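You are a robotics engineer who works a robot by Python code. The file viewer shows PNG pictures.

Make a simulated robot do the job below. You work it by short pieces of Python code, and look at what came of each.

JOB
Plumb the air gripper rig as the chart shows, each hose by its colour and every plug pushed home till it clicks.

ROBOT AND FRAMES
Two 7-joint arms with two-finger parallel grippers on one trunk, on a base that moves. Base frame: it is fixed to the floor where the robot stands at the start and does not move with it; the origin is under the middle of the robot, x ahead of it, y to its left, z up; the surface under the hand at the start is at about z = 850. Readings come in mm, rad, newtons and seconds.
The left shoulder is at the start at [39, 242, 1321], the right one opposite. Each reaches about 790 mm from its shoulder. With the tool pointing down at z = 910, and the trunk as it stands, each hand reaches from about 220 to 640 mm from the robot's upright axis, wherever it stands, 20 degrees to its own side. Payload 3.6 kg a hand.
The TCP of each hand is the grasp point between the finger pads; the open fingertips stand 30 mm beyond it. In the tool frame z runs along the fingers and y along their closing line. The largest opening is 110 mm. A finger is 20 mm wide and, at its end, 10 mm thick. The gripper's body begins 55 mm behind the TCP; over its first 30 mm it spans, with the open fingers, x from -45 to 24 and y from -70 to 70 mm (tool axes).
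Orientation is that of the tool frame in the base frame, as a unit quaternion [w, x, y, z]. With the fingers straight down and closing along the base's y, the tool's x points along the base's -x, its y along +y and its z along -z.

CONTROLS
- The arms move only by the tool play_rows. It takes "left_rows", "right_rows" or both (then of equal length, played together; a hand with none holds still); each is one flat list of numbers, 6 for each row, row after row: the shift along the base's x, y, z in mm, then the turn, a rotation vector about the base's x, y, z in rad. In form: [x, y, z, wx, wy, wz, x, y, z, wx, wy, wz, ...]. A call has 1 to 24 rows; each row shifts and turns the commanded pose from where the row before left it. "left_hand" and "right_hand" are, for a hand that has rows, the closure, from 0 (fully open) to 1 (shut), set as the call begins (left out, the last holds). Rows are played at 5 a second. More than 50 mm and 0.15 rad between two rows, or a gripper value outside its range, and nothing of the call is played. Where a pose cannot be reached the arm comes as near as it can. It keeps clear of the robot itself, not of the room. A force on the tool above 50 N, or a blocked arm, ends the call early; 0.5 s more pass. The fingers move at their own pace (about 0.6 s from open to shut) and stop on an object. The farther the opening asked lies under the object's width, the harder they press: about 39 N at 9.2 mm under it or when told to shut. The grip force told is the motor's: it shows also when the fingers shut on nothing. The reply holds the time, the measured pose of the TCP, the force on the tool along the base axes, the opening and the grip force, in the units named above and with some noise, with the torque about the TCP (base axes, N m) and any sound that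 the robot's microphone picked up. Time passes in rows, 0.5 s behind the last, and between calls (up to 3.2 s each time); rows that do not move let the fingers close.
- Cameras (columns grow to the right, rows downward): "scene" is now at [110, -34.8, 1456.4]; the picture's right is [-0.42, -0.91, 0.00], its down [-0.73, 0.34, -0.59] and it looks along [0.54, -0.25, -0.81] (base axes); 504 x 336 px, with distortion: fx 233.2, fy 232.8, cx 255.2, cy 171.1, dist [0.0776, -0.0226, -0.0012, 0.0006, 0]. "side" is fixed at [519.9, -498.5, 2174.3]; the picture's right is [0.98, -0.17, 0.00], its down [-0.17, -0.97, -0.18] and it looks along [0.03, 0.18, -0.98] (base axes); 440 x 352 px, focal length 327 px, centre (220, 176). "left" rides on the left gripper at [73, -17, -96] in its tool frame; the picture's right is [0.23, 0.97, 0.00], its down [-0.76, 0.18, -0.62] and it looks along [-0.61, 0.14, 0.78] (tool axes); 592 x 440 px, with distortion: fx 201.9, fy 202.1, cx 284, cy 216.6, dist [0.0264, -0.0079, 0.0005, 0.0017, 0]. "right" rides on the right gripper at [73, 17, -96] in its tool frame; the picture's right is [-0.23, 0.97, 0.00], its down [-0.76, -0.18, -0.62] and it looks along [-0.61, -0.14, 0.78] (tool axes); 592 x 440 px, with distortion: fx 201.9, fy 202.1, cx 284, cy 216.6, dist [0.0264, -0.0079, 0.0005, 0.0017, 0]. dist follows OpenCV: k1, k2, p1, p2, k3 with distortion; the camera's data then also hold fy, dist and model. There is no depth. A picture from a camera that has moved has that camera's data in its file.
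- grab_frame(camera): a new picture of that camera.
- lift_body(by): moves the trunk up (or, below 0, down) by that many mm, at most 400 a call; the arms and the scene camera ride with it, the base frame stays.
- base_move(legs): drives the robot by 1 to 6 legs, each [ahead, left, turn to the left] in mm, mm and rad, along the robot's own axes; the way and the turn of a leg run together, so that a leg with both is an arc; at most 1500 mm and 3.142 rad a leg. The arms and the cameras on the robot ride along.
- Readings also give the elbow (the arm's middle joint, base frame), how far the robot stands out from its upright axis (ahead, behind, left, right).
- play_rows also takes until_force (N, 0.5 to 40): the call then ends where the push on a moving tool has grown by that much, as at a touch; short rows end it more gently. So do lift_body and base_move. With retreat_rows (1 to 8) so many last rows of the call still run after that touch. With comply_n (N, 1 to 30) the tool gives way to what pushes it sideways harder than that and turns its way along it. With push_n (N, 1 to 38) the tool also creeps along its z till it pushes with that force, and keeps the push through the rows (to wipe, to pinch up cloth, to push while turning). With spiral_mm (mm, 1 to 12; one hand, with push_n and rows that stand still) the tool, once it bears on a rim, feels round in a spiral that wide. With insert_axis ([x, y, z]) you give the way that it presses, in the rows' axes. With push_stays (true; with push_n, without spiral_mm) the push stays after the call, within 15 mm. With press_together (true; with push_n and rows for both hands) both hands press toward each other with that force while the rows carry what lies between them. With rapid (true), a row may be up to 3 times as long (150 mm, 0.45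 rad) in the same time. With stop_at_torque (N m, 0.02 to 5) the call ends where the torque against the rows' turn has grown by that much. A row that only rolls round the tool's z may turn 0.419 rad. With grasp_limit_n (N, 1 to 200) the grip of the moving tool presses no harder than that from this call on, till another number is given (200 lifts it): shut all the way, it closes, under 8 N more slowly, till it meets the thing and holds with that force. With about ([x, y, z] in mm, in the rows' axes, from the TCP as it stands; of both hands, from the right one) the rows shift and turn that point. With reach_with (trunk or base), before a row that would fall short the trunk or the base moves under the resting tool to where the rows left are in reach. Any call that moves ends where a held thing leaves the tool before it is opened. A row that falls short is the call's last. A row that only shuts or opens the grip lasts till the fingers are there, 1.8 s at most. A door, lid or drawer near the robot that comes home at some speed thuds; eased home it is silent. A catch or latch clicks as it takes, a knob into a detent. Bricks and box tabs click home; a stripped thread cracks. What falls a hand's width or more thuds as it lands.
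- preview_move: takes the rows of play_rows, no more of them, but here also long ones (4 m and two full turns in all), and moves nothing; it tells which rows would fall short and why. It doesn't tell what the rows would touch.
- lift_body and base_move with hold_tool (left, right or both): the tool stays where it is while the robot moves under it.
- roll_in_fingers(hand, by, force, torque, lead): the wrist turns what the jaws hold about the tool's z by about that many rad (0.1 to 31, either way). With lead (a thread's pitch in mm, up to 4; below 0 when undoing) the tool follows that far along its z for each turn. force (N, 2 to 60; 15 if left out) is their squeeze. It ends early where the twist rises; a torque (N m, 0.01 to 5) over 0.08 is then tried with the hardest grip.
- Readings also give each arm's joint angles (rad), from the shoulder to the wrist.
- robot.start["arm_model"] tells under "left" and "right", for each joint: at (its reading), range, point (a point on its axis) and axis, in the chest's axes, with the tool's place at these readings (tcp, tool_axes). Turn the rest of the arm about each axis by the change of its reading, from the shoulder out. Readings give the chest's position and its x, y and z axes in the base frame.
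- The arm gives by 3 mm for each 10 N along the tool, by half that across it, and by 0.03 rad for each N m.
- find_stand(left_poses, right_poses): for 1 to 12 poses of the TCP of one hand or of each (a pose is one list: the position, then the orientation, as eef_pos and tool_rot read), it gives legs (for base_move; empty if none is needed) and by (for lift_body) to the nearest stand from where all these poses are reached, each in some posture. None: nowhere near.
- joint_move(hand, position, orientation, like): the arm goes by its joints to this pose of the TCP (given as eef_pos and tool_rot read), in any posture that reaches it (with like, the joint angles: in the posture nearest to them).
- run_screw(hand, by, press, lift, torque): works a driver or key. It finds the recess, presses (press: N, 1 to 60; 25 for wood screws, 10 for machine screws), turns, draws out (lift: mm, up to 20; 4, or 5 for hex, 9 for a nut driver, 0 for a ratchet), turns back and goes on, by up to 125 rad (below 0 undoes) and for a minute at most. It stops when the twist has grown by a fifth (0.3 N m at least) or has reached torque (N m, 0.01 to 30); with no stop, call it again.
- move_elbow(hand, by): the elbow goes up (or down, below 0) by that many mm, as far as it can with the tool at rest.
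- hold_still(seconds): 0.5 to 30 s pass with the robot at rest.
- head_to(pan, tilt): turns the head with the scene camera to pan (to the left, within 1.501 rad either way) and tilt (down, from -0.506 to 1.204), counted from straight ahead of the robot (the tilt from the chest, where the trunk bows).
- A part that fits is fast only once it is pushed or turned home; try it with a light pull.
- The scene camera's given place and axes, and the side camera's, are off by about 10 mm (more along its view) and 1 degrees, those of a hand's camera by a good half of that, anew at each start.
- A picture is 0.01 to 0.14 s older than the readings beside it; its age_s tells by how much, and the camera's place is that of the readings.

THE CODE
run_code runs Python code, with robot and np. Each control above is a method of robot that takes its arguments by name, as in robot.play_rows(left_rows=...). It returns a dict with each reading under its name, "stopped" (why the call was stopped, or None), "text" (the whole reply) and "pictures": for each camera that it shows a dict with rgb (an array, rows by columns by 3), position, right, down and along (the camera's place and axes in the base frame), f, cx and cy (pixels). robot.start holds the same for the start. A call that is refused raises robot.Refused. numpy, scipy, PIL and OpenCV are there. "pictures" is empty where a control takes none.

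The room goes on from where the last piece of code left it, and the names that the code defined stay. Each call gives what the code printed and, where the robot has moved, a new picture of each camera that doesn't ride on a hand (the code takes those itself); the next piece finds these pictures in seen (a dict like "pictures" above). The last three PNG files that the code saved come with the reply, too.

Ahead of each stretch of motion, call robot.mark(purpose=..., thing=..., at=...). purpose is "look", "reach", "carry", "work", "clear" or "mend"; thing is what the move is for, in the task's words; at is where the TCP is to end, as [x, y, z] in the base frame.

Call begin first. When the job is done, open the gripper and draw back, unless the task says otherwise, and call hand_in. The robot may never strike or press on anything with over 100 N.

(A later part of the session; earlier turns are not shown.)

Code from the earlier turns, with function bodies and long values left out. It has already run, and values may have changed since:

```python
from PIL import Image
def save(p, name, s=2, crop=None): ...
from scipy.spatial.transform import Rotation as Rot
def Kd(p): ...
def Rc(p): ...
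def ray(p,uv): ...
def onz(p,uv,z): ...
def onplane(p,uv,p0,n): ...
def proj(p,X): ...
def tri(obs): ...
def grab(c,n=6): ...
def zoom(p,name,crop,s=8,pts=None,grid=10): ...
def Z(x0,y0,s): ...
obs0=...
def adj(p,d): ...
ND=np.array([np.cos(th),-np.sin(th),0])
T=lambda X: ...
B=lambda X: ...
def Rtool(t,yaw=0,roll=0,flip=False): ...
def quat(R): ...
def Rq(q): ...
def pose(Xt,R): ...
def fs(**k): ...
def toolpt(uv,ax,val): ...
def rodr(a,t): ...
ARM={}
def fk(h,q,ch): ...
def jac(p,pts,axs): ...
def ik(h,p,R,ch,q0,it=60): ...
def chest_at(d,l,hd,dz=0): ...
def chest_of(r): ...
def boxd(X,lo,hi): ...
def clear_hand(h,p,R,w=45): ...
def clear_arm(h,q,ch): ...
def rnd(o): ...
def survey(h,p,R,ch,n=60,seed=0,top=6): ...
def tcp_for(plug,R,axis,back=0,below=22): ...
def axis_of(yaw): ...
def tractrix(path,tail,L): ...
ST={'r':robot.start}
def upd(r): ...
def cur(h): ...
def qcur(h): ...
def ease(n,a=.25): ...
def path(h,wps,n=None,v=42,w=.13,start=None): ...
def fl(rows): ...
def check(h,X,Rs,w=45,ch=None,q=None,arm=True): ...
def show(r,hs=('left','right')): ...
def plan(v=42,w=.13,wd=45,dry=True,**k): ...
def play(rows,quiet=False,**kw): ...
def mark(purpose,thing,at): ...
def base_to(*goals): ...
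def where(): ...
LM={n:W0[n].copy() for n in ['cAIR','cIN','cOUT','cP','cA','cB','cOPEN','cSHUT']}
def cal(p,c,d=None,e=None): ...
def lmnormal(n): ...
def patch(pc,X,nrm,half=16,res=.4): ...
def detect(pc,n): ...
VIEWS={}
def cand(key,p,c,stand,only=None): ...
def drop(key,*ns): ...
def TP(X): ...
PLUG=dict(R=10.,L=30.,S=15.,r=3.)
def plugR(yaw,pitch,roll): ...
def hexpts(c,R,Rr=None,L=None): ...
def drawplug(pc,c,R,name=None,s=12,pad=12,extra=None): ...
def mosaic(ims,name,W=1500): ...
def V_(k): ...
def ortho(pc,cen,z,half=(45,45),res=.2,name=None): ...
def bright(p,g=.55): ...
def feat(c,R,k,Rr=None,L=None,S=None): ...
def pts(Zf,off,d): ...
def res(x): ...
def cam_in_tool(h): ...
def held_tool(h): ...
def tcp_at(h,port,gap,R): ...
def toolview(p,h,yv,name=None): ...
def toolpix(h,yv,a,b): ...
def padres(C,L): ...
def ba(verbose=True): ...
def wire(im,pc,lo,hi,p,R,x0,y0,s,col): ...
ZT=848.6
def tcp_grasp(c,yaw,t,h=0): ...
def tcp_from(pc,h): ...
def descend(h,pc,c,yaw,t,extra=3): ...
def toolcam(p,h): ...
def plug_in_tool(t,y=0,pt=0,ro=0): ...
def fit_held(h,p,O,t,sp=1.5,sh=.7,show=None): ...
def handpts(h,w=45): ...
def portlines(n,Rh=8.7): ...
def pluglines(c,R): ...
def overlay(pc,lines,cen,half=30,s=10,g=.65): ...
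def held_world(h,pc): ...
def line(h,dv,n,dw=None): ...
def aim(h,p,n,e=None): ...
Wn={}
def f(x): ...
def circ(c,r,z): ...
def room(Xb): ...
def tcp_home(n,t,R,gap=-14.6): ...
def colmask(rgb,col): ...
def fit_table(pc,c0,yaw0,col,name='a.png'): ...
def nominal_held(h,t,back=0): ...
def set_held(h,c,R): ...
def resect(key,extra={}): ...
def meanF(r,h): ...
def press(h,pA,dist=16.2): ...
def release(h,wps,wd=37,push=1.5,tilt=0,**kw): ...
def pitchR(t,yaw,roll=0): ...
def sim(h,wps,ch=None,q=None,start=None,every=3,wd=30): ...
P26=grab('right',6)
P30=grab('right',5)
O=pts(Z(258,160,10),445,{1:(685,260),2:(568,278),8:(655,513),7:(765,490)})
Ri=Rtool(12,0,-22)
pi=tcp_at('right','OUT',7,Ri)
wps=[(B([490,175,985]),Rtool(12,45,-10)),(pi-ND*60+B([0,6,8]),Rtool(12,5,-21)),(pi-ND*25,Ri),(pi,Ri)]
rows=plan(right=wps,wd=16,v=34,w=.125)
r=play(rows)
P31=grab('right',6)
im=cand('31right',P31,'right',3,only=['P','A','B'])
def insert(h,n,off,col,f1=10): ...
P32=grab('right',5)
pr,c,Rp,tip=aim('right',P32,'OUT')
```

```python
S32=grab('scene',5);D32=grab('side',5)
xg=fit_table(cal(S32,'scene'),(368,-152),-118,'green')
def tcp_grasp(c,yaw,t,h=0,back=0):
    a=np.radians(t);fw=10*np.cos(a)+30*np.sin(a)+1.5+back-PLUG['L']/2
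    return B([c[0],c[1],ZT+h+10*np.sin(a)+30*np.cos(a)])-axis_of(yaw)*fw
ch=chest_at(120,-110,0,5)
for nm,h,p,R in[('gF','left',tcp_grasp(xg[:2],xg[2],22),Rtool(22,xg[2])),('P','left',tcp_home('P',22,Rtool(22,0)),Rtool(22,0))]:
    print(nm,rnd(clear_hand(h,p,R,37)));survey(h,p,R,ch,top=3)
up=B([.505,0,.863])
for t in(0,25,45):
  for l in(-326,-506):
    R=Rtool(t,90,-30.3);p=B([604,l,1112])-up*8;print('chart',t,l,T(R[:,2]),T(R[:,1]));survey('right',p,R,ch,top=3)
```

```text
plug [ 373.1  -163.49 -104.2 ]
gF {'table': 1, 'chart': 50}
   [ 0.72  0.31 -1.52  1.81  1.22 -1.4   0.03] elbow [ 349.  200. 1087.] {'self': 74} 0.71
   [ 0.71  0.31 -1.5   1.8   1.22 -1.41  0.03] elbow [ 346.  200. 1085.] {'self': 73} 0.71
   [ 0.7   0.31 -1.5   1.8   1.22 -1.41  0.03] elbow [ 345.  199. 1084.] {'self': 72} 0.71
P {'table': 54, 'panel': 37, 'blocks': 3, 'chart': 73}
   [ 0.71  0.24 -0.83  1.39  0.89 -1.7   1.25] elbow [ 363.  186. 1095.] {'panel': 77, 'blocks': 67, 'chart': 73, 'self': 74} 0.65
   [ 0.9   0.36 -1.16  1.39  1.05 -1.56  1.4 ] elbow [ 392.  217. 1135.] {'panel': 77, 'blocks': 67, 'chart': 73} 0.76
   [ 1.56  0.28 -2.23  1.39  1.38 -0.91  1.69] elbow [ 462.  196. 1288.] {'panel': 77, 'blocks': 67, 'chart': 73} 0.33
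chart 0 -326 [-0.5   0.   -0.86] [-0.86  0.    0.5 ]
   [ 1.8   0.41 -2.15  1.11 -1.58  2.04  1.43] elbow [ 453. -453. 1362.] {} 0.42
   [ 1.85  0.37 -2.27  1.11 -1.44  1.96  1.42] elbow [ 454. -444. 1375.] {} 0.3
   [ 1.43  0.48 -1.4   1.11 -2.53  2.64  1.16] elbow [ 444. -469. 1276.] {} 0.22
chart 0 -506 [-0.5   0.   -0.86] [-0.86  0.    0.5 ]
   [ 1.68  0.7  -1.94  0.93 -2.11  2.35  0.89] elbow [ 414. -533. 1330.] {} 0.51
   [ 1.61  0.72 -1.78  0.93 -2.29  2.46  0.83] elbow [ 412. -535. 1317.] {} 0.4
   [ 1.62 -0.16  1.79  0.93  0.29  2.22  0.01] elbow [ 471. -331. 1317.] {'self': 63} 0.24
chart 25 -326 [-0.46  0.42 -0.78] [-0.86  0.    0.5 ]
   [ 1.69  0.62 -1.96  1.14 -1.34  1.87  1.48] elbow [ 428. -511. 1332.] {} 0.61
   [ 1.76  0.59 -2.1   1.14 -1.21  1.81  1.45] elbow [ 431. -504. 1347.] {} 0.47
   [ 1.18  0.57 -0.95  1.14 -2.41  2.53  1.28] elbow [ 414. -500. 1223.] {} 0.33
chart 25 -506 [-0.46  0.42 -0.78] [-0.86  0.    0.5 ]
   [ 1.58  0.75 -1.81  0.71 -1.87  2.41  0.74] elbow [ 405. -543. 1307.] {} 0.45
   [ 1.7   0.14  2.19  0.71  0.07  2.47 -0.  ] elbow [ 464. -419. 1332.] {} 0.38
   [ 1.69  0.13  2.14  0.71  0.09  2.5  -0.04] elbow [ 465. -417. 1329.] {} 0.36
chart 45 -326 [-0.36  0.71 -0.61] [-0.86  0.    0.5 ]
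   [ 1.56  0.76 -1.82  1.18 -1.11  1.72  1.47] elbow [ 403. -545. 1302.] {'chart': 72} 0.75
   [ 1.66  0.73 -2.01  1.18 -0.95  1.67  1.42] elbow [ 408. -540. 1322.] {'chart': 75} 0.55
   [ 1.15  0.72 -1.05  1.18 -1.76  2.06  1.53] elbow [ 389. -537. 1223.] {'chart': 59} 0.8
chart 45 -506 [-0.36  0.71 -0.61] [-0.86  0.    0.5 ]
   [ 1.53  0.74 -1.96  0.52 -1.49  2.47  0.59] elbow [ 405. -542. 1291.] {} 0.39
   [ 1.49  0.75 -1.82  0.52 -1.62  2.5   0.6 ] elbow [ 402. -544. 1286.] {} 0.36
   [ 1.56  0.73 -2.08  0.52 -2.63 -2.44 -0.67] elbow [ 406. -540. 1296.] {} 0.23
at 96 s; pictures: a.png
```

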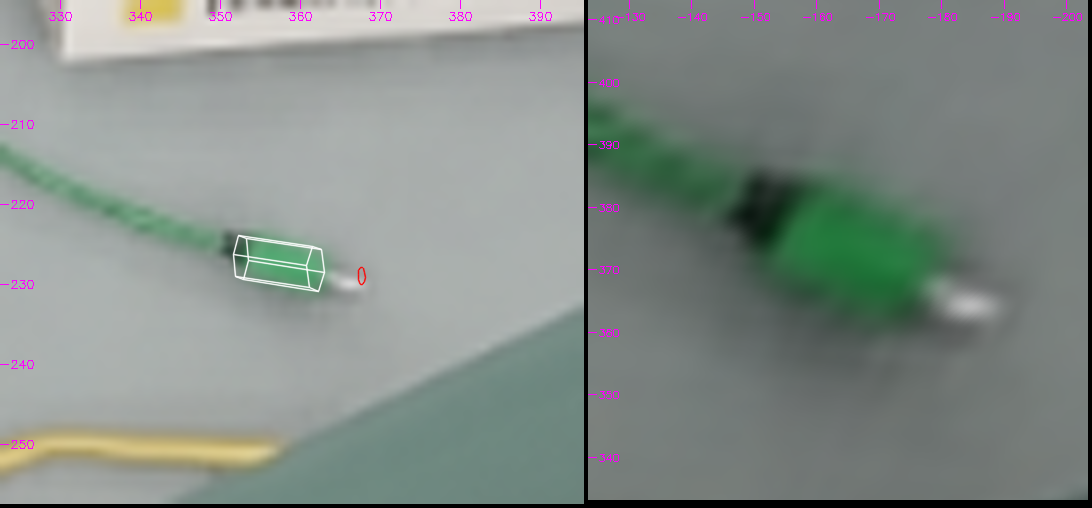

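```python
def best(h,p,R,ch,sign,n=25,seed=1):
    rg=ARM[h]['rng'];rs=np.random.RandomState(seed);bq=None;bm=-1
    for i in range(n):
        q0=rs.uniform(rg[:,0],rg[:,1]);q0[5]=sign*abs(q0[5]);q0[0]=rs.uniform(.5,2.2);q0[2]=rs.uniform(-2.4,0)
        q,ok=ik(h,p,R,ch,q0)
        if ok and q[5]*sign>0 and q[2]<.3 and min(clear_arm(h,q,ch).values())>15:
            mg=np.minimum(q-rg[:,0],rg[:,1]-q).min()
            if mg>bm:bm,bq=mg,q
    return round(bm,2),bq
for sl in(-110,-200):
  ch=chest_at(130,sl,0,5)
  for t in(-20,0,20):
    for sg in(-1,1):
        print(sl,t,sg,[best('right',B([604,l,1112])-up*8,Rtool(t,90,-30.3),ch,sg) for l in(-326,-506)])
```

```text
-110 -20 -1 [(np.float64(0.05), array([ 1.77,  0.31, -2.11,  1.16,  2.82, -2.28, -0.1 ])), (np.float64(0.28), array([ 1.73,  0.69, -2.01,  1.16,  2.58, -2.39, -0.34]))]
-110 -20 1 [(np.float64(0.42), array([ 1.69,  0.35, -1.94,  1.16, -2.21,  2.44,  1.31])), (np.float64(0.47), array([ 1.73,  0.68, -2.02,  1.16, -2.36,  2.39,  1.  ]))]
-110 0 -1 [(np.float64(0.08), array([ 1.51,  0.52, -1.56,  1.18,  2.78, -2.45,  0.08])), (np.float64(0.11), array([ 1.51,  0.77, -1.56,  1.02,  2.75, -2.62, -0.22]))]
-110 0 1 [(np.float64(0.62), array([ 1.64,  0.5 , -1.81,  1.18, -1.94,  2.24,  1.43])), (np.float64(0.55), array([ 1.71,  0.74, -1.98,  1.01, -2.05,  2.31,  0.95]))]
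-110 20 -1 [(np.float64(0.12), array([ 1.3 ,  0.62, -1.19,  1.2 ,  2.75, -2.38,  0.06])), (-1, None)]
-110 20 1 [(np.float64(0.74), array([ 1.63,  0.64, -1.82,  1.2 , -1.54,  1.96,  1.52])), (np.float64(0.55), array([ 1.64,  0.79, -1.9 ,  0.86, -1.82,  2.32,  0.86]))]
-200 -20 -1 [(-1, None), (np.float64(0.16), array([ 1.76,  0.52, -2.06,  1.21,  2.7 , -2.34, -0.19]))]
-200 -20 1 [(np.float64(0.4), array([ 1.67,  0.11, -1.93,  0.99, -2.16,  2.47,  1.36])), (np.float64(0.45), array([ 1.72,  0.54, -1.98,  1.21, -2.28,  2.42,  1.18]))]
-200 0 -1 [(np.float64(0.1), array([ 1.46,  0.31, -1.45,  1.09,  2.76, -2.49,  0.25])), (np.float64(0.08), array([ 1.52,  0.67, -1.57,  1.15,  2.78, -2.53, -0.05]))]
-200 0 1 [(np.float64(0.63), array([ 1.6 ,  0.3 , -1.74,  1.09, -1.93,  2.23,  1.57])), (np.float64(0.63), array([ 1.71,  0.65, -1.94,  1.15, -1.94,  2.24,  1.24]))]
-200 20 -1 [(np.float64(0.22), array([ 1.25,  0.43, -1.11,  1.2 ,  2.64, -2.35,  0.2 ])), (-1, None)]
-200 20 1 [(np.float64(0.88), array([ 1.5 ,  0.48, -1.57,  1.2 , -1.7 ,  1.99,  1.72])), (np.float64(0.63), array([ 1.53,  0.77, -1.64,  1.1 , -1.86,  2.24,  1.22]))]
at 96 s; pictures: none, as the robot has not moved
```

```python
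rr=B([480,0,1215])
rows=release('right',[(rr,Rtool(12,55))],v=42,w=.13)
mark('clear','green hose',rr)
r=play(rows,right_hand=0.66)
if not r['stopped']:
    legs=base_to((45,20,12),(125,-110,0));print(legs)
    mark('reach','green hose, other plug',B([489,207,1090]))
    r=upd(robot.base_move(legs=legs));show(r);where()
P33={c:grab(c,5) for c in['scene','left','right']}
save(P33['left'],'b.png',2)
Image.fromarray(np.vstack([cand('33'+c,P33[c],c,4) for c in['scene','left','right']])).save('c.png')
xg=fit_table(cal(P33['scene'],'scene'),(373,-165),-112,'green')
```

```text
right rows 13 hand {'table': 56, 'panel': 22, 'blocks': 3} arm {'panel': 43, 'blocks': 45, 'chart': 61} ikfail 0 q [ 1.54  1.17 -1.21  2.23  2.29 -1.99  1.08]
every row is in reach
right T [ 480.    -2.5 1215.1] z [ 0.12  0.17 -0.98] x [-0.56 -0.8  -0.2 ] F [-0.5 -0.7 -0.3] tq [0.03 0.01 0.01] w 37.9 0.0 q [ 1.55  1.16 -1.23  2.23  2.29 -1.99  1.08] elbow [ 380. -303. 1329.]
stopped: None | time_s: 99.5 ; right joints allow a turn about the tool's z of: [2.094, -4.712] ; stops so far: 1
[[-20.995436200476767, -106.53753738342121, -0.10796531238497417], [66.09378509567496, -137.90202945907276, -0.20943951023931956]]
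left T [ 493.1  213.8 1088.8] z [ 0.22 -0.26 -0.94] x [-0.61  0.72 -0.34] F [-0.5 -0.1  0.2] tq [-0.01  0.03 -0.01] w 37.8 0.1 q [ 1.26  1.45 -1.42  2.21  1.82 -1.29  0.24] elbow [ 229.  437. 1311.]
right T [ 505.1 -370.9 1214.6] z [ 0.16  0.12 -0.98] x [-0.79 -0.58 -0.2 ] F [ 0.4  0.6 -0.7] tq [-0.02 -0.01 -0.02] w 37.9 0.1 q [ 1.55  1.16 -1.23  2.23  2.29 -1.99  1.08] elbow [ 319. -626. 1327.]
stopped: None | time_s: 102.5 ; stops so far: 1
base [ 129.63 -113.88] 0.1377861868496055 chest [ 144.8  -109.18 1331.3 ] [0.0486, -0.0087, 0.9988] out [419.0, 326.0, 616.0, 586.0]
plug [ 374.03 -164.68 -118.58]
at 102 s; pictures: scene, side, b.png, c.png, a.png
```

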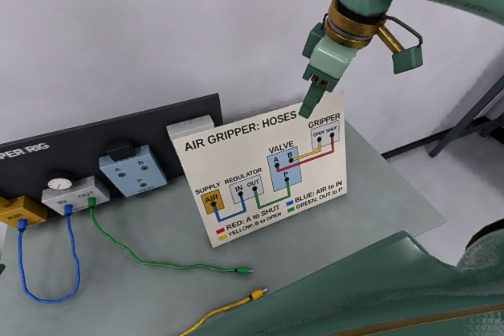

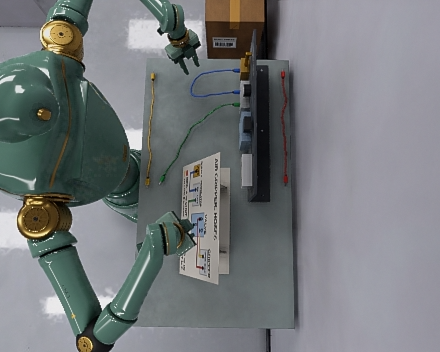

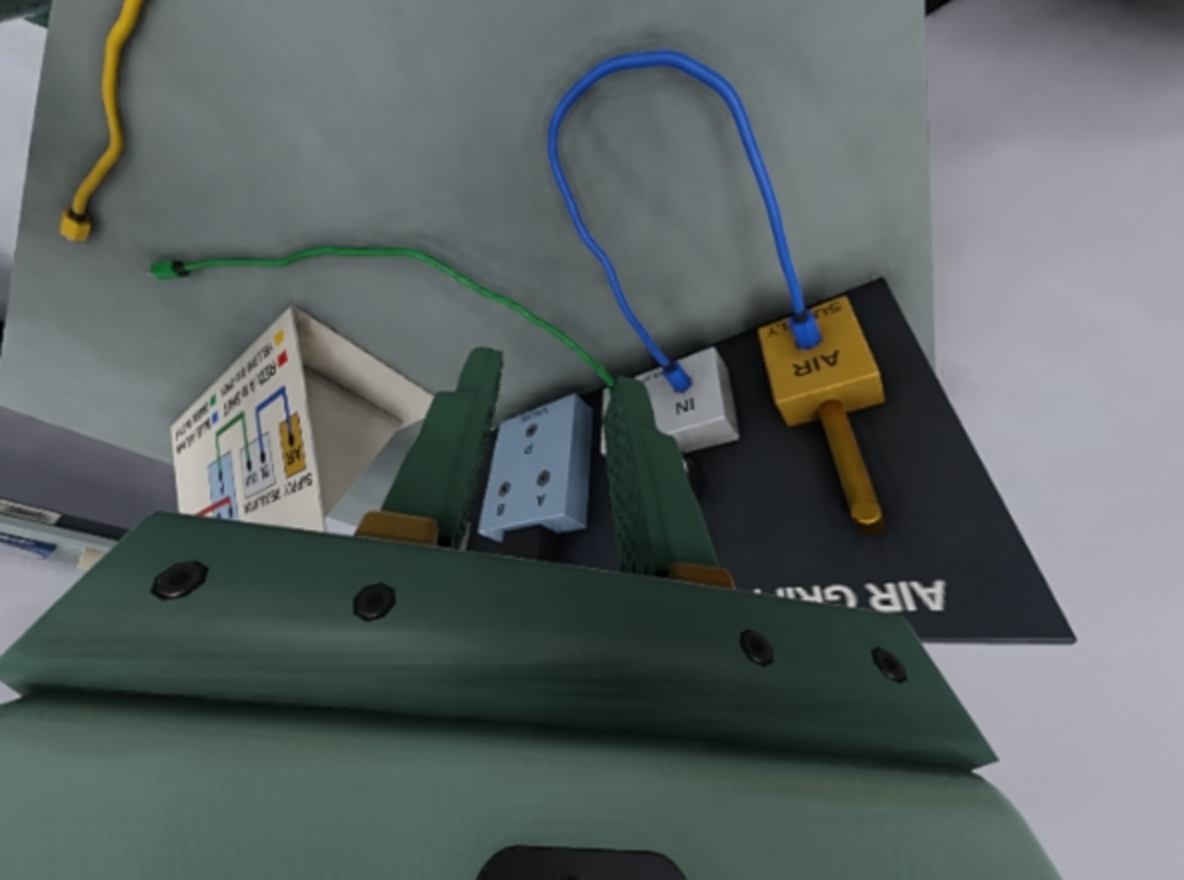

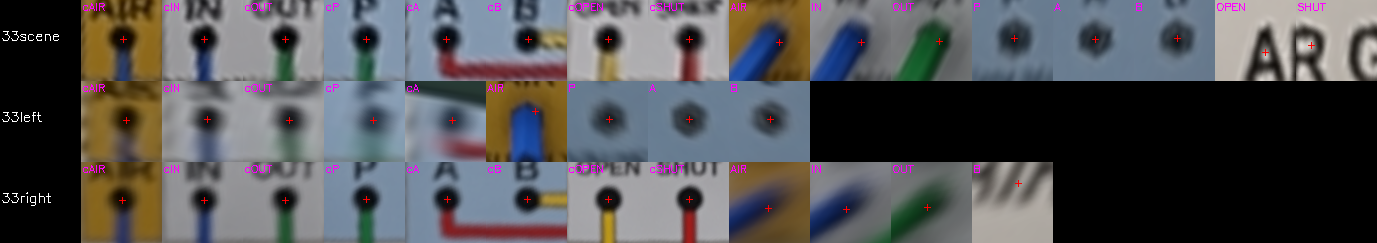

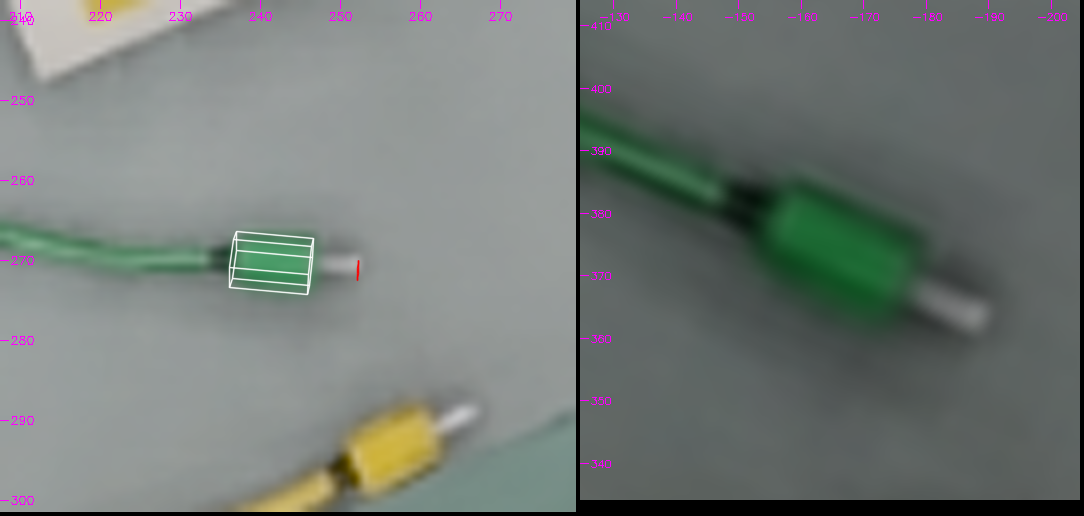

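```python
drop('33scene','AIR','IN','OUT','OPEN','SHUT');drop('33left','AIR','cP','cA');drop('33right','AIR','IN','OUT','B')
ba(3)
tP,bP=20.5,2.5
Rg=Rtool(tP,-115);pg=tcp_grasp((374,-165),-115,tP,back=bP)
rows=plan(left=[(pg+[0,0,100]-axis_of(-115)*70,Rtool(tP,-105)),(pg+[0,0,22],Rg)],wd=38)
if 'every row' in robot.preview_move(left_rows=fl(rows['left'][:24]))['text']:
    mark('reach','green hose, other plug',pg)
    r=play(rows,left_hand=0.66)
    P34=grab('left',6);pc=cal(P34,'left');x=fit_table(pc,(374,-165),-115,'green')
```

```text
scene [ 0.41  4.38 -3.78] [-0.3  -0.83 -0.77] sd [1.11 2.46 1.  ]
left [ 3.46 -3.56  5.75] [ 0.32  0.28 -0.23] sd [0.44 0.47 0.65]
right [ 2.24  1.37 -2.82] [0.28 0.22 0.47] sd [0.62 0.54 0.76]
AIR [682.67 276.42 918.66] sd [0.82 0.72 0.82]
IN [682.77 181.81 918.3 ] sd [0.79 0.66 0.78]
OUT [682.61 129.88 918.29] sd [0.67 0.69 0.75]
P [682.27   6.99 908.51] sd [0.54 0.71 0.62]
A [682.38  33.93 973.32] sd [0.52 0.68 0.59]
B [682.22 -20.02 973.27] sd [0.54 0.68 0.61]
OPEN [ 682.   -137.65 1013.19] sd [0.66 1.01 0.78]
SHUT [ 681.86 -189.27 1013.15] sd [0.74 1.81 0.8 ]
33scene e [-0.02  0.24  0.05] [0.03 0.01 0.03] {}
33left e [ 0.01  0.12 -0.49] [0.08 0.01 0.01] {}
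33right e [-0.23  0.48 -0.58] [ 0.06  0.04 -0.03] {}
left rows 14 hand {'table': 23, 'chart': 55} arm {} ikfail 0 q [ 0.94  0.27 -1.7   1.81  1.37 -1.33 -0.06]
every row is in reach
left T [ 377.4 -154.6  903.6] z [-0.14 -0.32 -0.94] x [ 0.4   0.85 -0.35] F [-0.1 -0.3  0.2] tq [-0.01 -0.01  0.02] w 37.8 0.0 q [ 0.96  0.28 -1.7   1.85  1.38 -1.35 -0.01] elbow [ 403.  190. 1127.]
stopped: None | time_s: 105.6 ; left joints allow a turn about the tool's z of: [2.967, -3.142] ; stops so far: 1
plug [ 371.25 -166.31 -116.7 ]
at 106 s; pictures: scene, side, a.png
```

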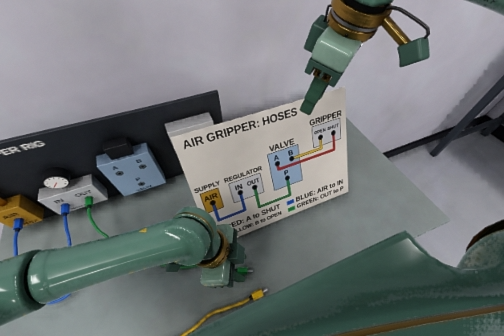

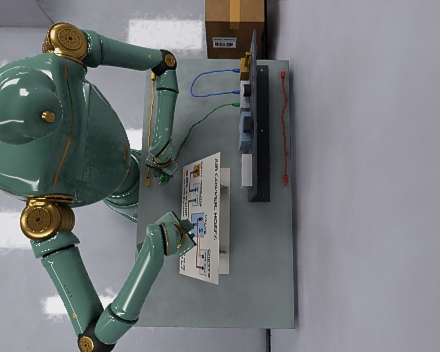

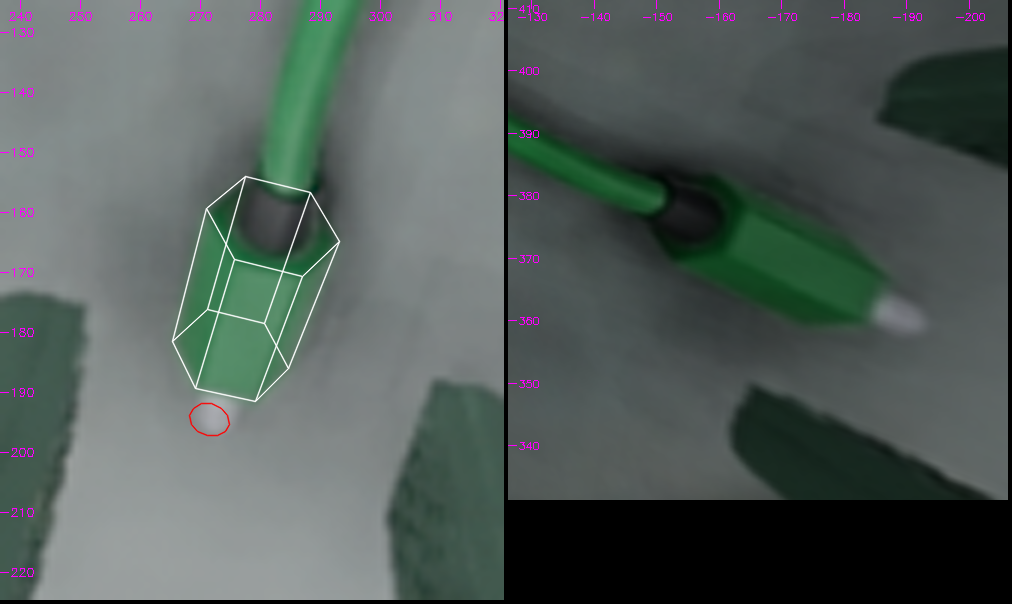

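```python
def descend(h,pc,c,yaw,t,extra=4,back=0):
    p,R=tcp_from(pc,h);g=tcp_grasp(c,yaw,t,back=back);Rg=Rtool(t,yaw);dv=g-p;dw=Rot.from_matrix(Rg@R.T).as_rotvec()
    print('shift',T(dv),'turn',np.degrees(T(dw)))
    dz=dv[2];n1=max(2,int(np.ceil((-dz-5)/4.5)));rows=np.zeros((n1,6));rows[:,2]=(dz+5)/n1
    k=max(1,n1-1);rows[:k,:2]=dv[:2]/k;rows[:k,3:]=dw/k
    m=int(np.ceil((5+extra)/1.6));r2=np.zeros((m,6));r2[:,2]=-1.6
    return play({h:np.vstack([rows,r2])},until_force=2.0)
r=descend('left',pc,x[:2],x[2],tP,back=bP)
P35=grab('left',6);pc=cal(P35,'left');p,R=tcp_from(pc,'left')
dz=(ZT+10*np.sin(np.radians(tP))+30*np.cos(np.radians(tP)))-p[2];pc['position']=pc['position']+[0,0,dz];p=p+[0,0,dz]
x2=fit_table(pc,x[:2],x[2],'green');dv=tcp_grasp(x2[:2],x2[2],tP,back=bP)-p
print('dz',dz,'left to do: along',dv@axis_of(x2[2]),'across',dv@axis_of(x2[2]+90))
```

```text
shift [ -0.78   0.17 -23.88] turn [-0.15  0.15 -1.47]
left T [ 378.7 -154.6  882.2] z [-0.15 -0.31 -0.94] x [ 0.41  0.84 -0.35] F [ 0.3 -0.1  0.6] tq [0.02 0.05 0.01] w 37.8 0.4 q [ 0.93  0.27 -1.71  1.79  1.36 -1.31 -0.09] elbow [ 402.  188. 1117.]
stopped: stopped in row 8 (left hand): the force on the tool changed by as much as was asked; the commanded pose now lies on the row's line, as far along as the tool got | time_s: 107.7 ; left joints allow a turn about the tool's z of: [2.967, -3.142] ; stops so far: 1 ; stopped in row 8 (left hand): the force on the tool changed by as much as was asked; the commanded pose now lies on the row's line, as far along as the tool got
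plug [ 371.97 -163.22 -116.43]
dz -1.07253808352948 left to do: along -1.028732544118804 across -1.348445776669803
at 108 s; pictures: scene, side, a.png
```

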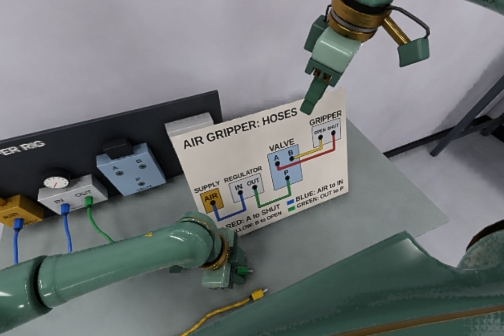

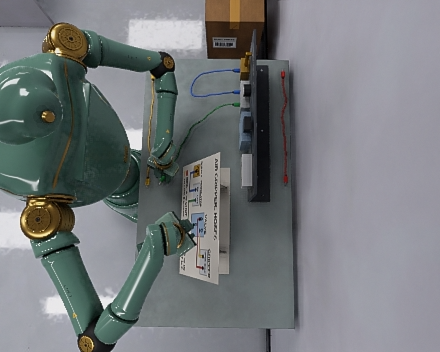

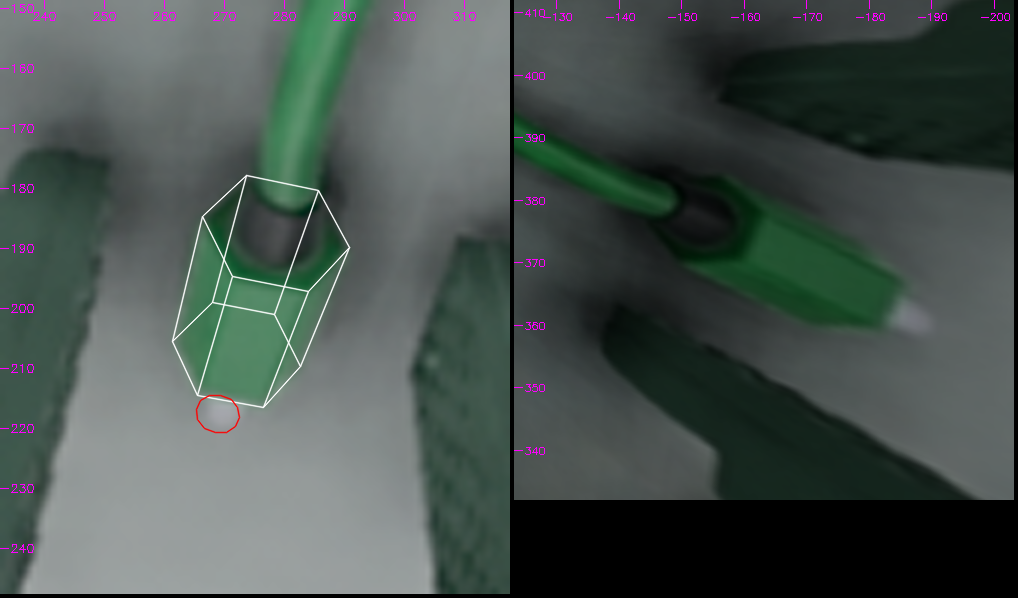

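```python
rows=np.zeros((3,6));rows[0,:3]=axis_of(x2[2])*-.8+axis_of(x2[2]+90)*-1.2+[0,0,-.3]
r=play({'left':rows},left_hand=1.0,grasp_limit_n=25)
if ST['r']['left_grip_width']>16.5 or ST['r']['left_finger_force']<18: r=play({'left':np.zeros((1,6))},left_hand=1.0)
P36=grab('left',6)
mark('carry','green hose to P',cur('left')[0]+[0,0,22])
r=play(line('left',np.array([0,0,22.])+B([4,4,0]),4))
P37=grab('left',6)
c,R=nominal_held('left',tP,bP);set_held('left',c,R)
mosaic([drawplug(bright(toolcam(q,'left')),c,R,pad=10) for q in(P36,P37)]+[zoom(bright(P37),None,(255,170,300,228),11,grid=5)],'a.png')
```

```text
left T [ 376.7 -152.9  881.3] z [-0.15 -0.31 -0.94] x [ 0.41  0.84 -0.35] F [-1.2  0.2  1.9] tq [-0.02  0.04  0.01] w 14.9 18.3 q [ 0.93  0.27 -1.71  1.8   1.35 -1.31 -0.09] elbow [ 396.  191. 1118.]
stopped: None | time_s: 108.8 ; left joints allow a turn about the tool's z of: [2.967, -3.142] ; stops so far: 1
left T [ 380.9 -150.4  903.3] z [-0.16 -0.31 -0.94] x [ 0.41  0.84 -0.35] F [-0.5 -0.4 -0.8] tq [ 0.04  0.01 -0.05] w 14.7 22.9 q [ 0.97  0.29 -1.7   1.85  1.4  -1.35 -0.05] elbow [ 408.  196. 1127.]
stopped: None | time_s: 109.9 ; left joints allow a turn about the tool's z of: [2.967, -3.142] ; stops so far: 1
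at 110 s; pictures: scene, side, a.png
```

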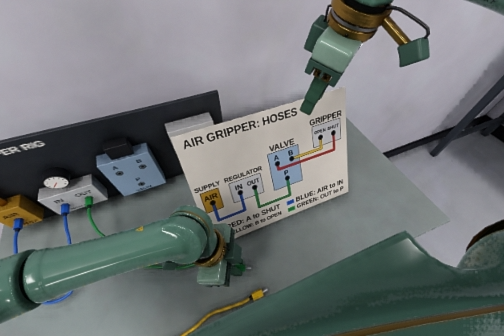

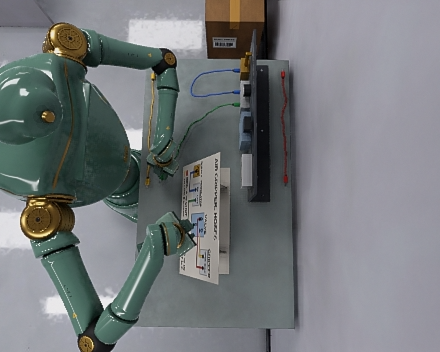

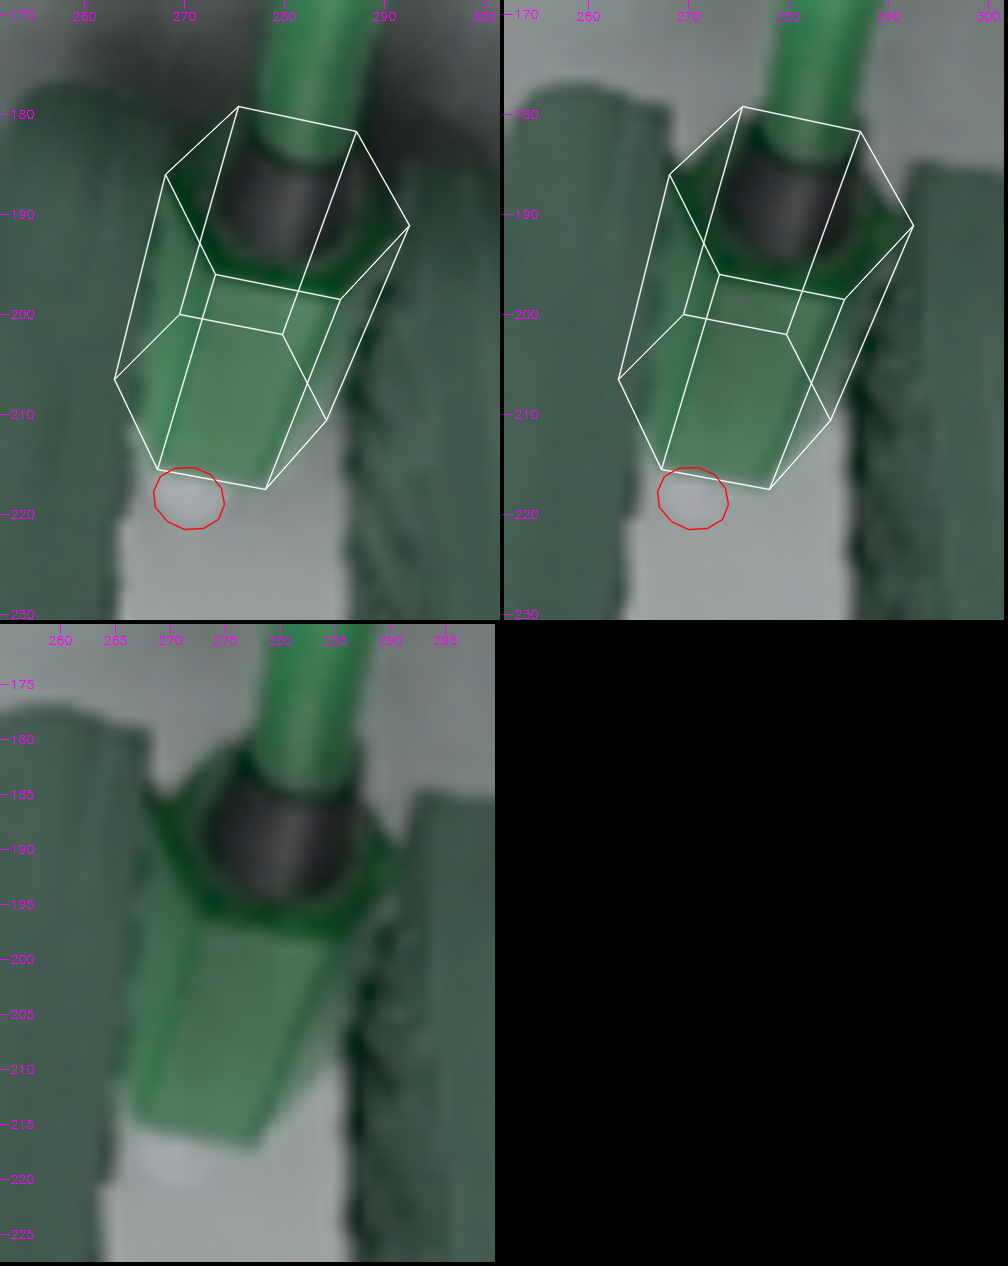

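```python
Ri=Rtool(tP,0,0);pi=tcp_at('left','P',7,Ri)
wps=[(B([400,-80,930]),Rtool(tP,-95)),(B([480,-12,945]),Rtool(tP,-42)),(pi-ND*45+[0,0,2],Ri),(pi,Ri)]
rows=plan(left=wps,wd=16,v=36,w=.125)
if 'every row' in robot.preview_move(left_rows=fl(rows['left'][:24]))['text']:
    mark('carry','green hose to P',pi)
    r=play(rows)
    P38=grab('left',6);pr,c,Rp,tip=aim('left',P38,'P');print('by TCP reading',T(pi-cur('left')[0])+[7,0,0])
    im=cand('38left',P38,'left',4,only=['P','A','B','OPEN'])
    mosaic([overlay(pr,[(portlines('P',9),(255,0,0)),(pluglines(c,Rp),(255,255,255))],tip,25,12),overlay(pr,[],tip,25,12),im[:,:400]],'a.png');save(P38,'b.png',2)
```

```text
left rows 22 hand {'table': 24, 'panel': 60, 'blocks': 26, 'chart': 55} arm {'chart': 76} ikfail 0 q [ 0.99  0.45 -1.34  1.54  1.15 -1.57  1.56]
every row is in reach
left T [638.8   7.7 933.3] z [ 0.35  0.   -0.94] x [-0.94  0.   -0.35] F [ 0.3 -0.4  0.2] tq [-0.04 -0.02  0.04] w 14.7 22.7 q [ 0.97  0.44 -1.31  1.54  1.14 -1.58  1.55] elbow [ 404.  243. 1148.]
stopped: None | time_s: 115.0 ; left joints allow a turn about the tool's z of: [4.712, -2.094] ; stops so far: 1
port - tip [ 7.49 -0.62  0.18] axis [57.3  -0.19  0.16]
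by TCP reading [ 4.99 -0.71 -0.08]
at 115 s; pictures: scene, side, a.png, b.png
```

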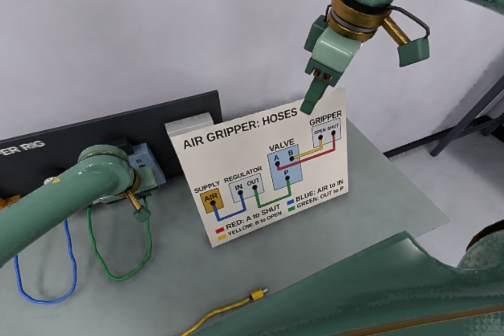

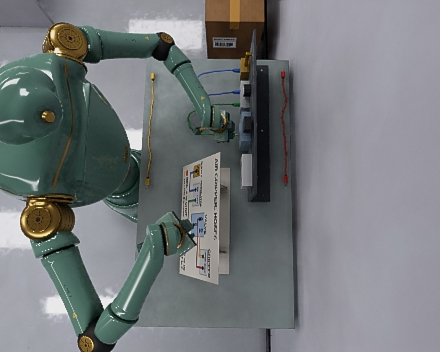

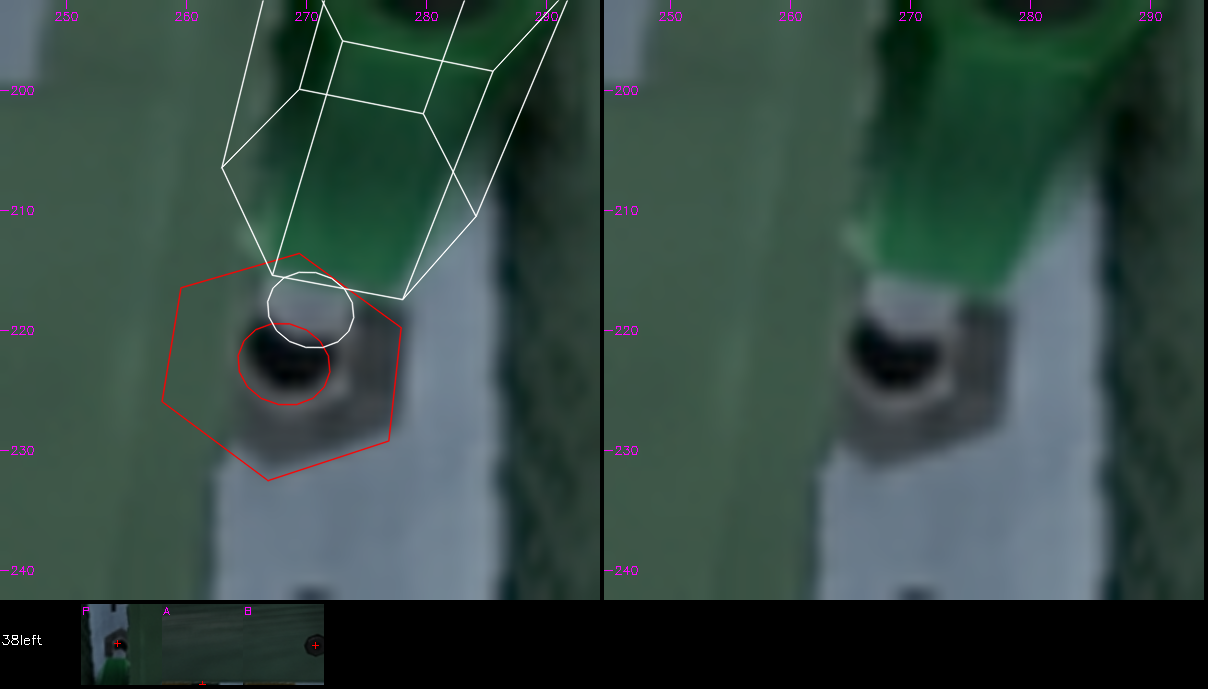

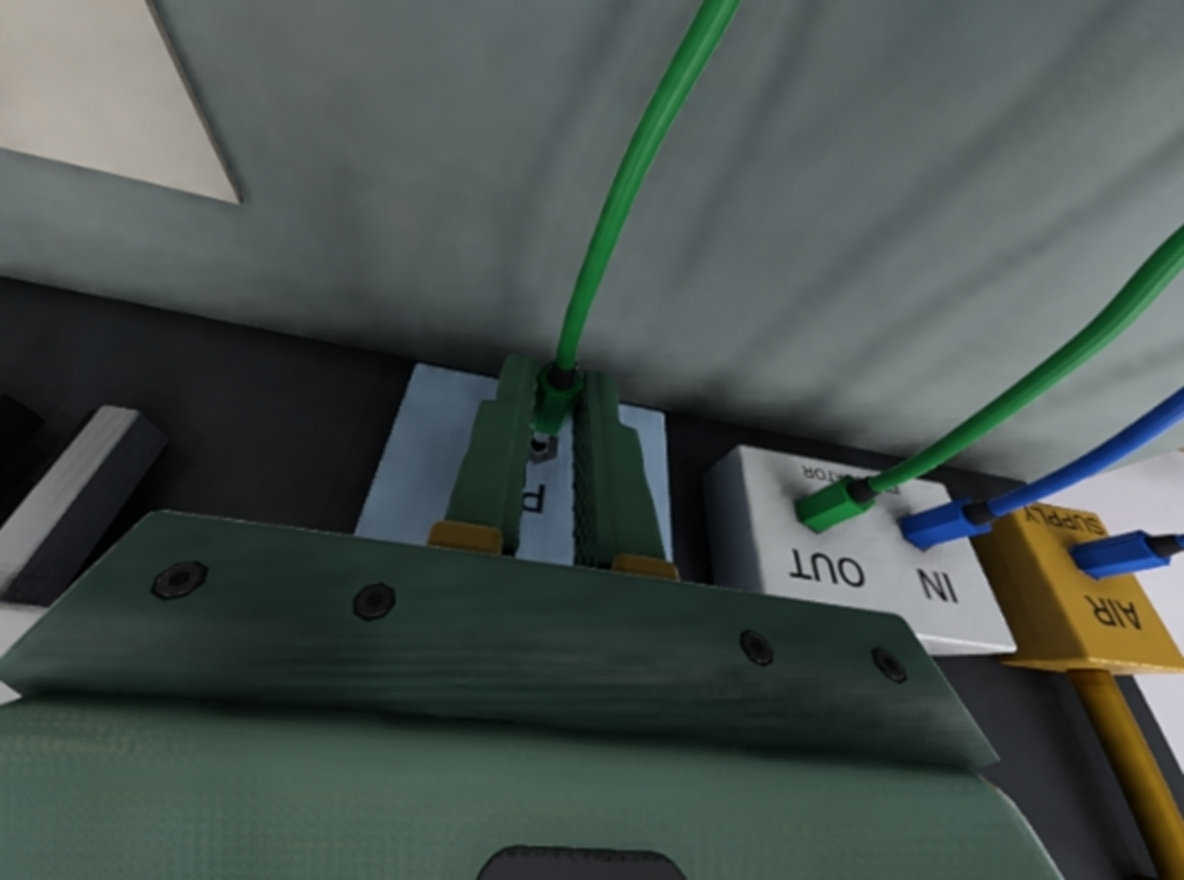

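```python
VIEWS['38left']['obs']={}
ok=insert('left','P',(6.5,-.2,.2),'green')
P39=grab('left',5);pr,c,Rp,tip=aim('left',P39,'P')
mosaic([overlay(pr,[(portlines('P',9),(255,0,0)),(pluglines(c,Rp),(255,255,255))],c,34,9),overlay(pr,[],c,34,9)],'a.png')
```

```text
left T [647.8   8.2 934.8] z [ 0.35  0.   -0.94] x [-0.94  0.   -0.35] F [-3.8  1.1  1.6] tq [0.01 0.02 0.07] w 14.7 22.9 q [ 0.98  0.42 -1.31  1.49  1.15 -1.57  1.52] elbow [ 407.  235. 1146.]
stopped: None | time_s: 116.6 ; left joints allow a turn about the tool's z of: [4.712, -2.094] ; stops so far: 1
went [8.98 0.49 1.5 ]
left T [657.5   7.3 934.9] z [ 0.34  0.   -0.94] x [-0.94  0.   -0.34] F [-17.2   1.8   3.7] tq [0.05 0.32 0.08] w 14.7 23.8 q [ 1.    0.4  -1.3   1.43  1.16 -1.55  1.47] elbow [ 411.  228. 1152.]
stopped: None | time_s: 118.5 ; left joints allow a turn about the tool's z of: [4.538, -2.094] ; heard: snap ; stops so far: 1
went [18.65 -0.41  1.6 ]
left T [657.1   7.3 934.4] z [ 0.35  0.   -0.94] x [-0.94  0.   -0.35] F [ 4.4 -0.6  0.5] tq [-0.02 -0.06  0.  ] w 14.7 23.6 q [ 1.    0.41 -1.32  1.46  1.15 -1.54  1.49] elbow [ 411.  234. 1154.]
stopped: None | time_s: 120.0 ; left joints allow a turn about the tool's z of: [4.712, -2.094] ; stops so far: 1
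pull [ 4.33 -0.59  0.52] moved [-0.41  0.02 -0.5 ]
port - tip [-13.07  -0.32  -1.11] axis [57.3  -0.24  0.36]
at 120 s; pictures: scene, side, a.png
```

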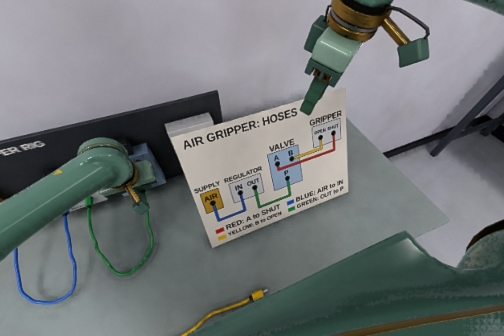

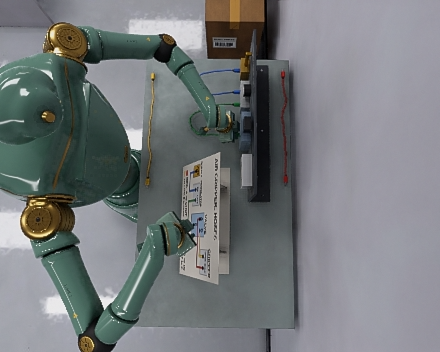

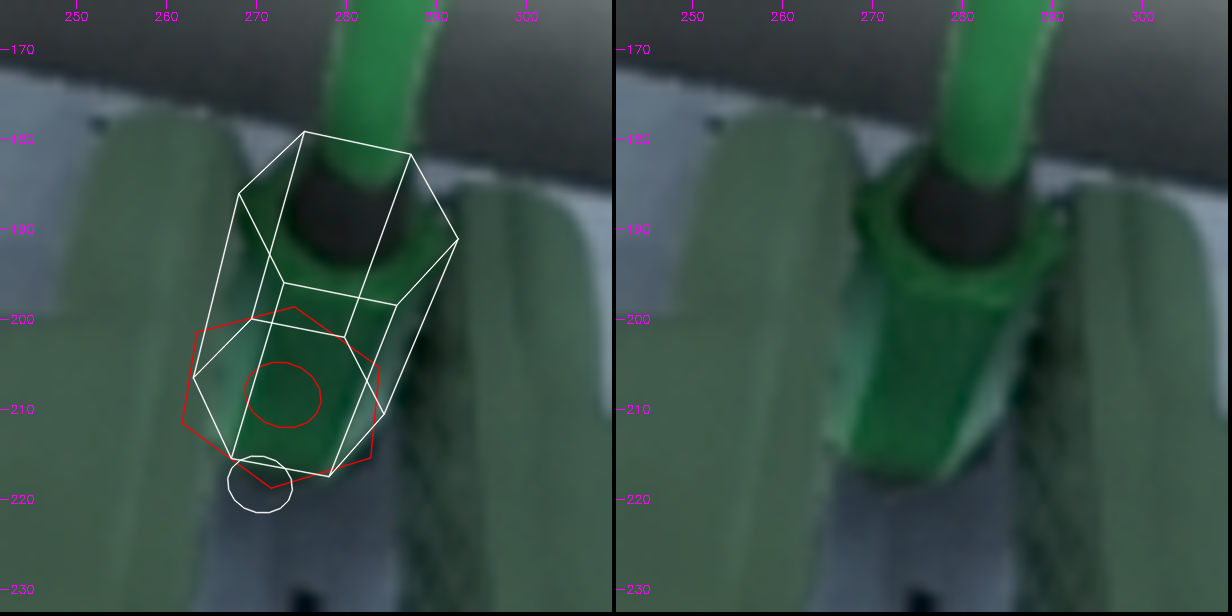

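```python
lp=B([400,215,1060])
rows=release('left',[(lp,Rtool(12,40))],v=42)
mark('clear','green hose',lp)
r=play(rows,left_hand=0.66)
P40={c:grab(c,6) for c in['scene','right','side']}
im=cand('40right',P40['right'],'right',4,only=[n for n in LM if n[0]=='c']);resect('40right')
cand('40scene',P40['scene'],'scene',4,only=[n for n in LM if n[0]=='c']+['A','B']);resect('40scene')
save(P40['right'],'a.png',2)
Xc=np.array([LM[n] for n in LM if n[0]=='c']);cc=Xc.mean(0);nrm=np.linalg.svd(Xc-cc)[2][2];nrm*=np.sign(nrm[2]);print('normal',T(nrm),np.degrees(np.arcsin(nrm[2])),T(cc))
for n in('chTL','chTR','chBL','chBR'):print(n,T(onplane(V_('0scene'),obs0[n]['scene'],cc,nrm)),T(Wn[n]))
zoom(bright(P34,.8),'b.png',(330,0,592,300),3,grid=50)
```

```text
left rows 12 hand {'table': 55, 'panel': 40, 'blocks': 6, 'chart': 63} arm {'panel': 76, 'blocks': 68, 'chart': 73} ikfail 3 q [ 0.2   1.17 -0.35  2.48  1.81 -2.26  2.44]
left hand would fall short: row 10, 11 (row 10: joint 4 at its end (1 is at the shoulder); short by 26.0 mm and 0.035 rad; the last pose is in reach with the trunk moved by 50.0 mm; with reach_with the robot looks for a place from which the rows are in reach)
left T [ 433.8  158.  1057.5] z [ 0.19  0.12 -0.97] x [-0.81 -0.54 -0.23] F [ 0.3 -0.4 -0.1] tq [ 0.02 -0.01 -0.02] w 37.5 0.1 q [ 1.07  1.16 -1.32  2.51  1.69 -2.04  2.57] elbow [ 298.  404. 1243.]
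stopped: None | time_s: 122.9 ; left hand out of reach, approached as far as the arm can: row 12 (row 12: joint 4 at its end (1 is at the shoulder); short by 30.0 mm and 0.052 rad) ; left joints allow a turn about the tool's z of: [5.585, -0.349] ; stops so far: 1
e [-0.36  0.23 -0.38] [ 0.04  0.03 -0.05] res px 0.06885610512172491
e [-0.09  0.25  0.03] [0.03 0.01 0.02] res px 0.1257130392162651
normal [-0.87  0.    0.5 ] 30.03639596406643 [ 530.56 -330.14  984.53]
chTL [ 604.05 -115.97 1111.54] [ 605.58 -115.05 1112.36]
chTR [ 604.58 -534.1  1112.66] [ 607.17 -537.06 1110.02]
chBL [ 454.98 -116.46  853.71] [ 455.22 -114.58  854.28]
chBR [ 455.07 -535.84  854.09] [ 454.27 -534.37  854.97]
at 123 s; pictures: scene, side, a.png, b.png
```

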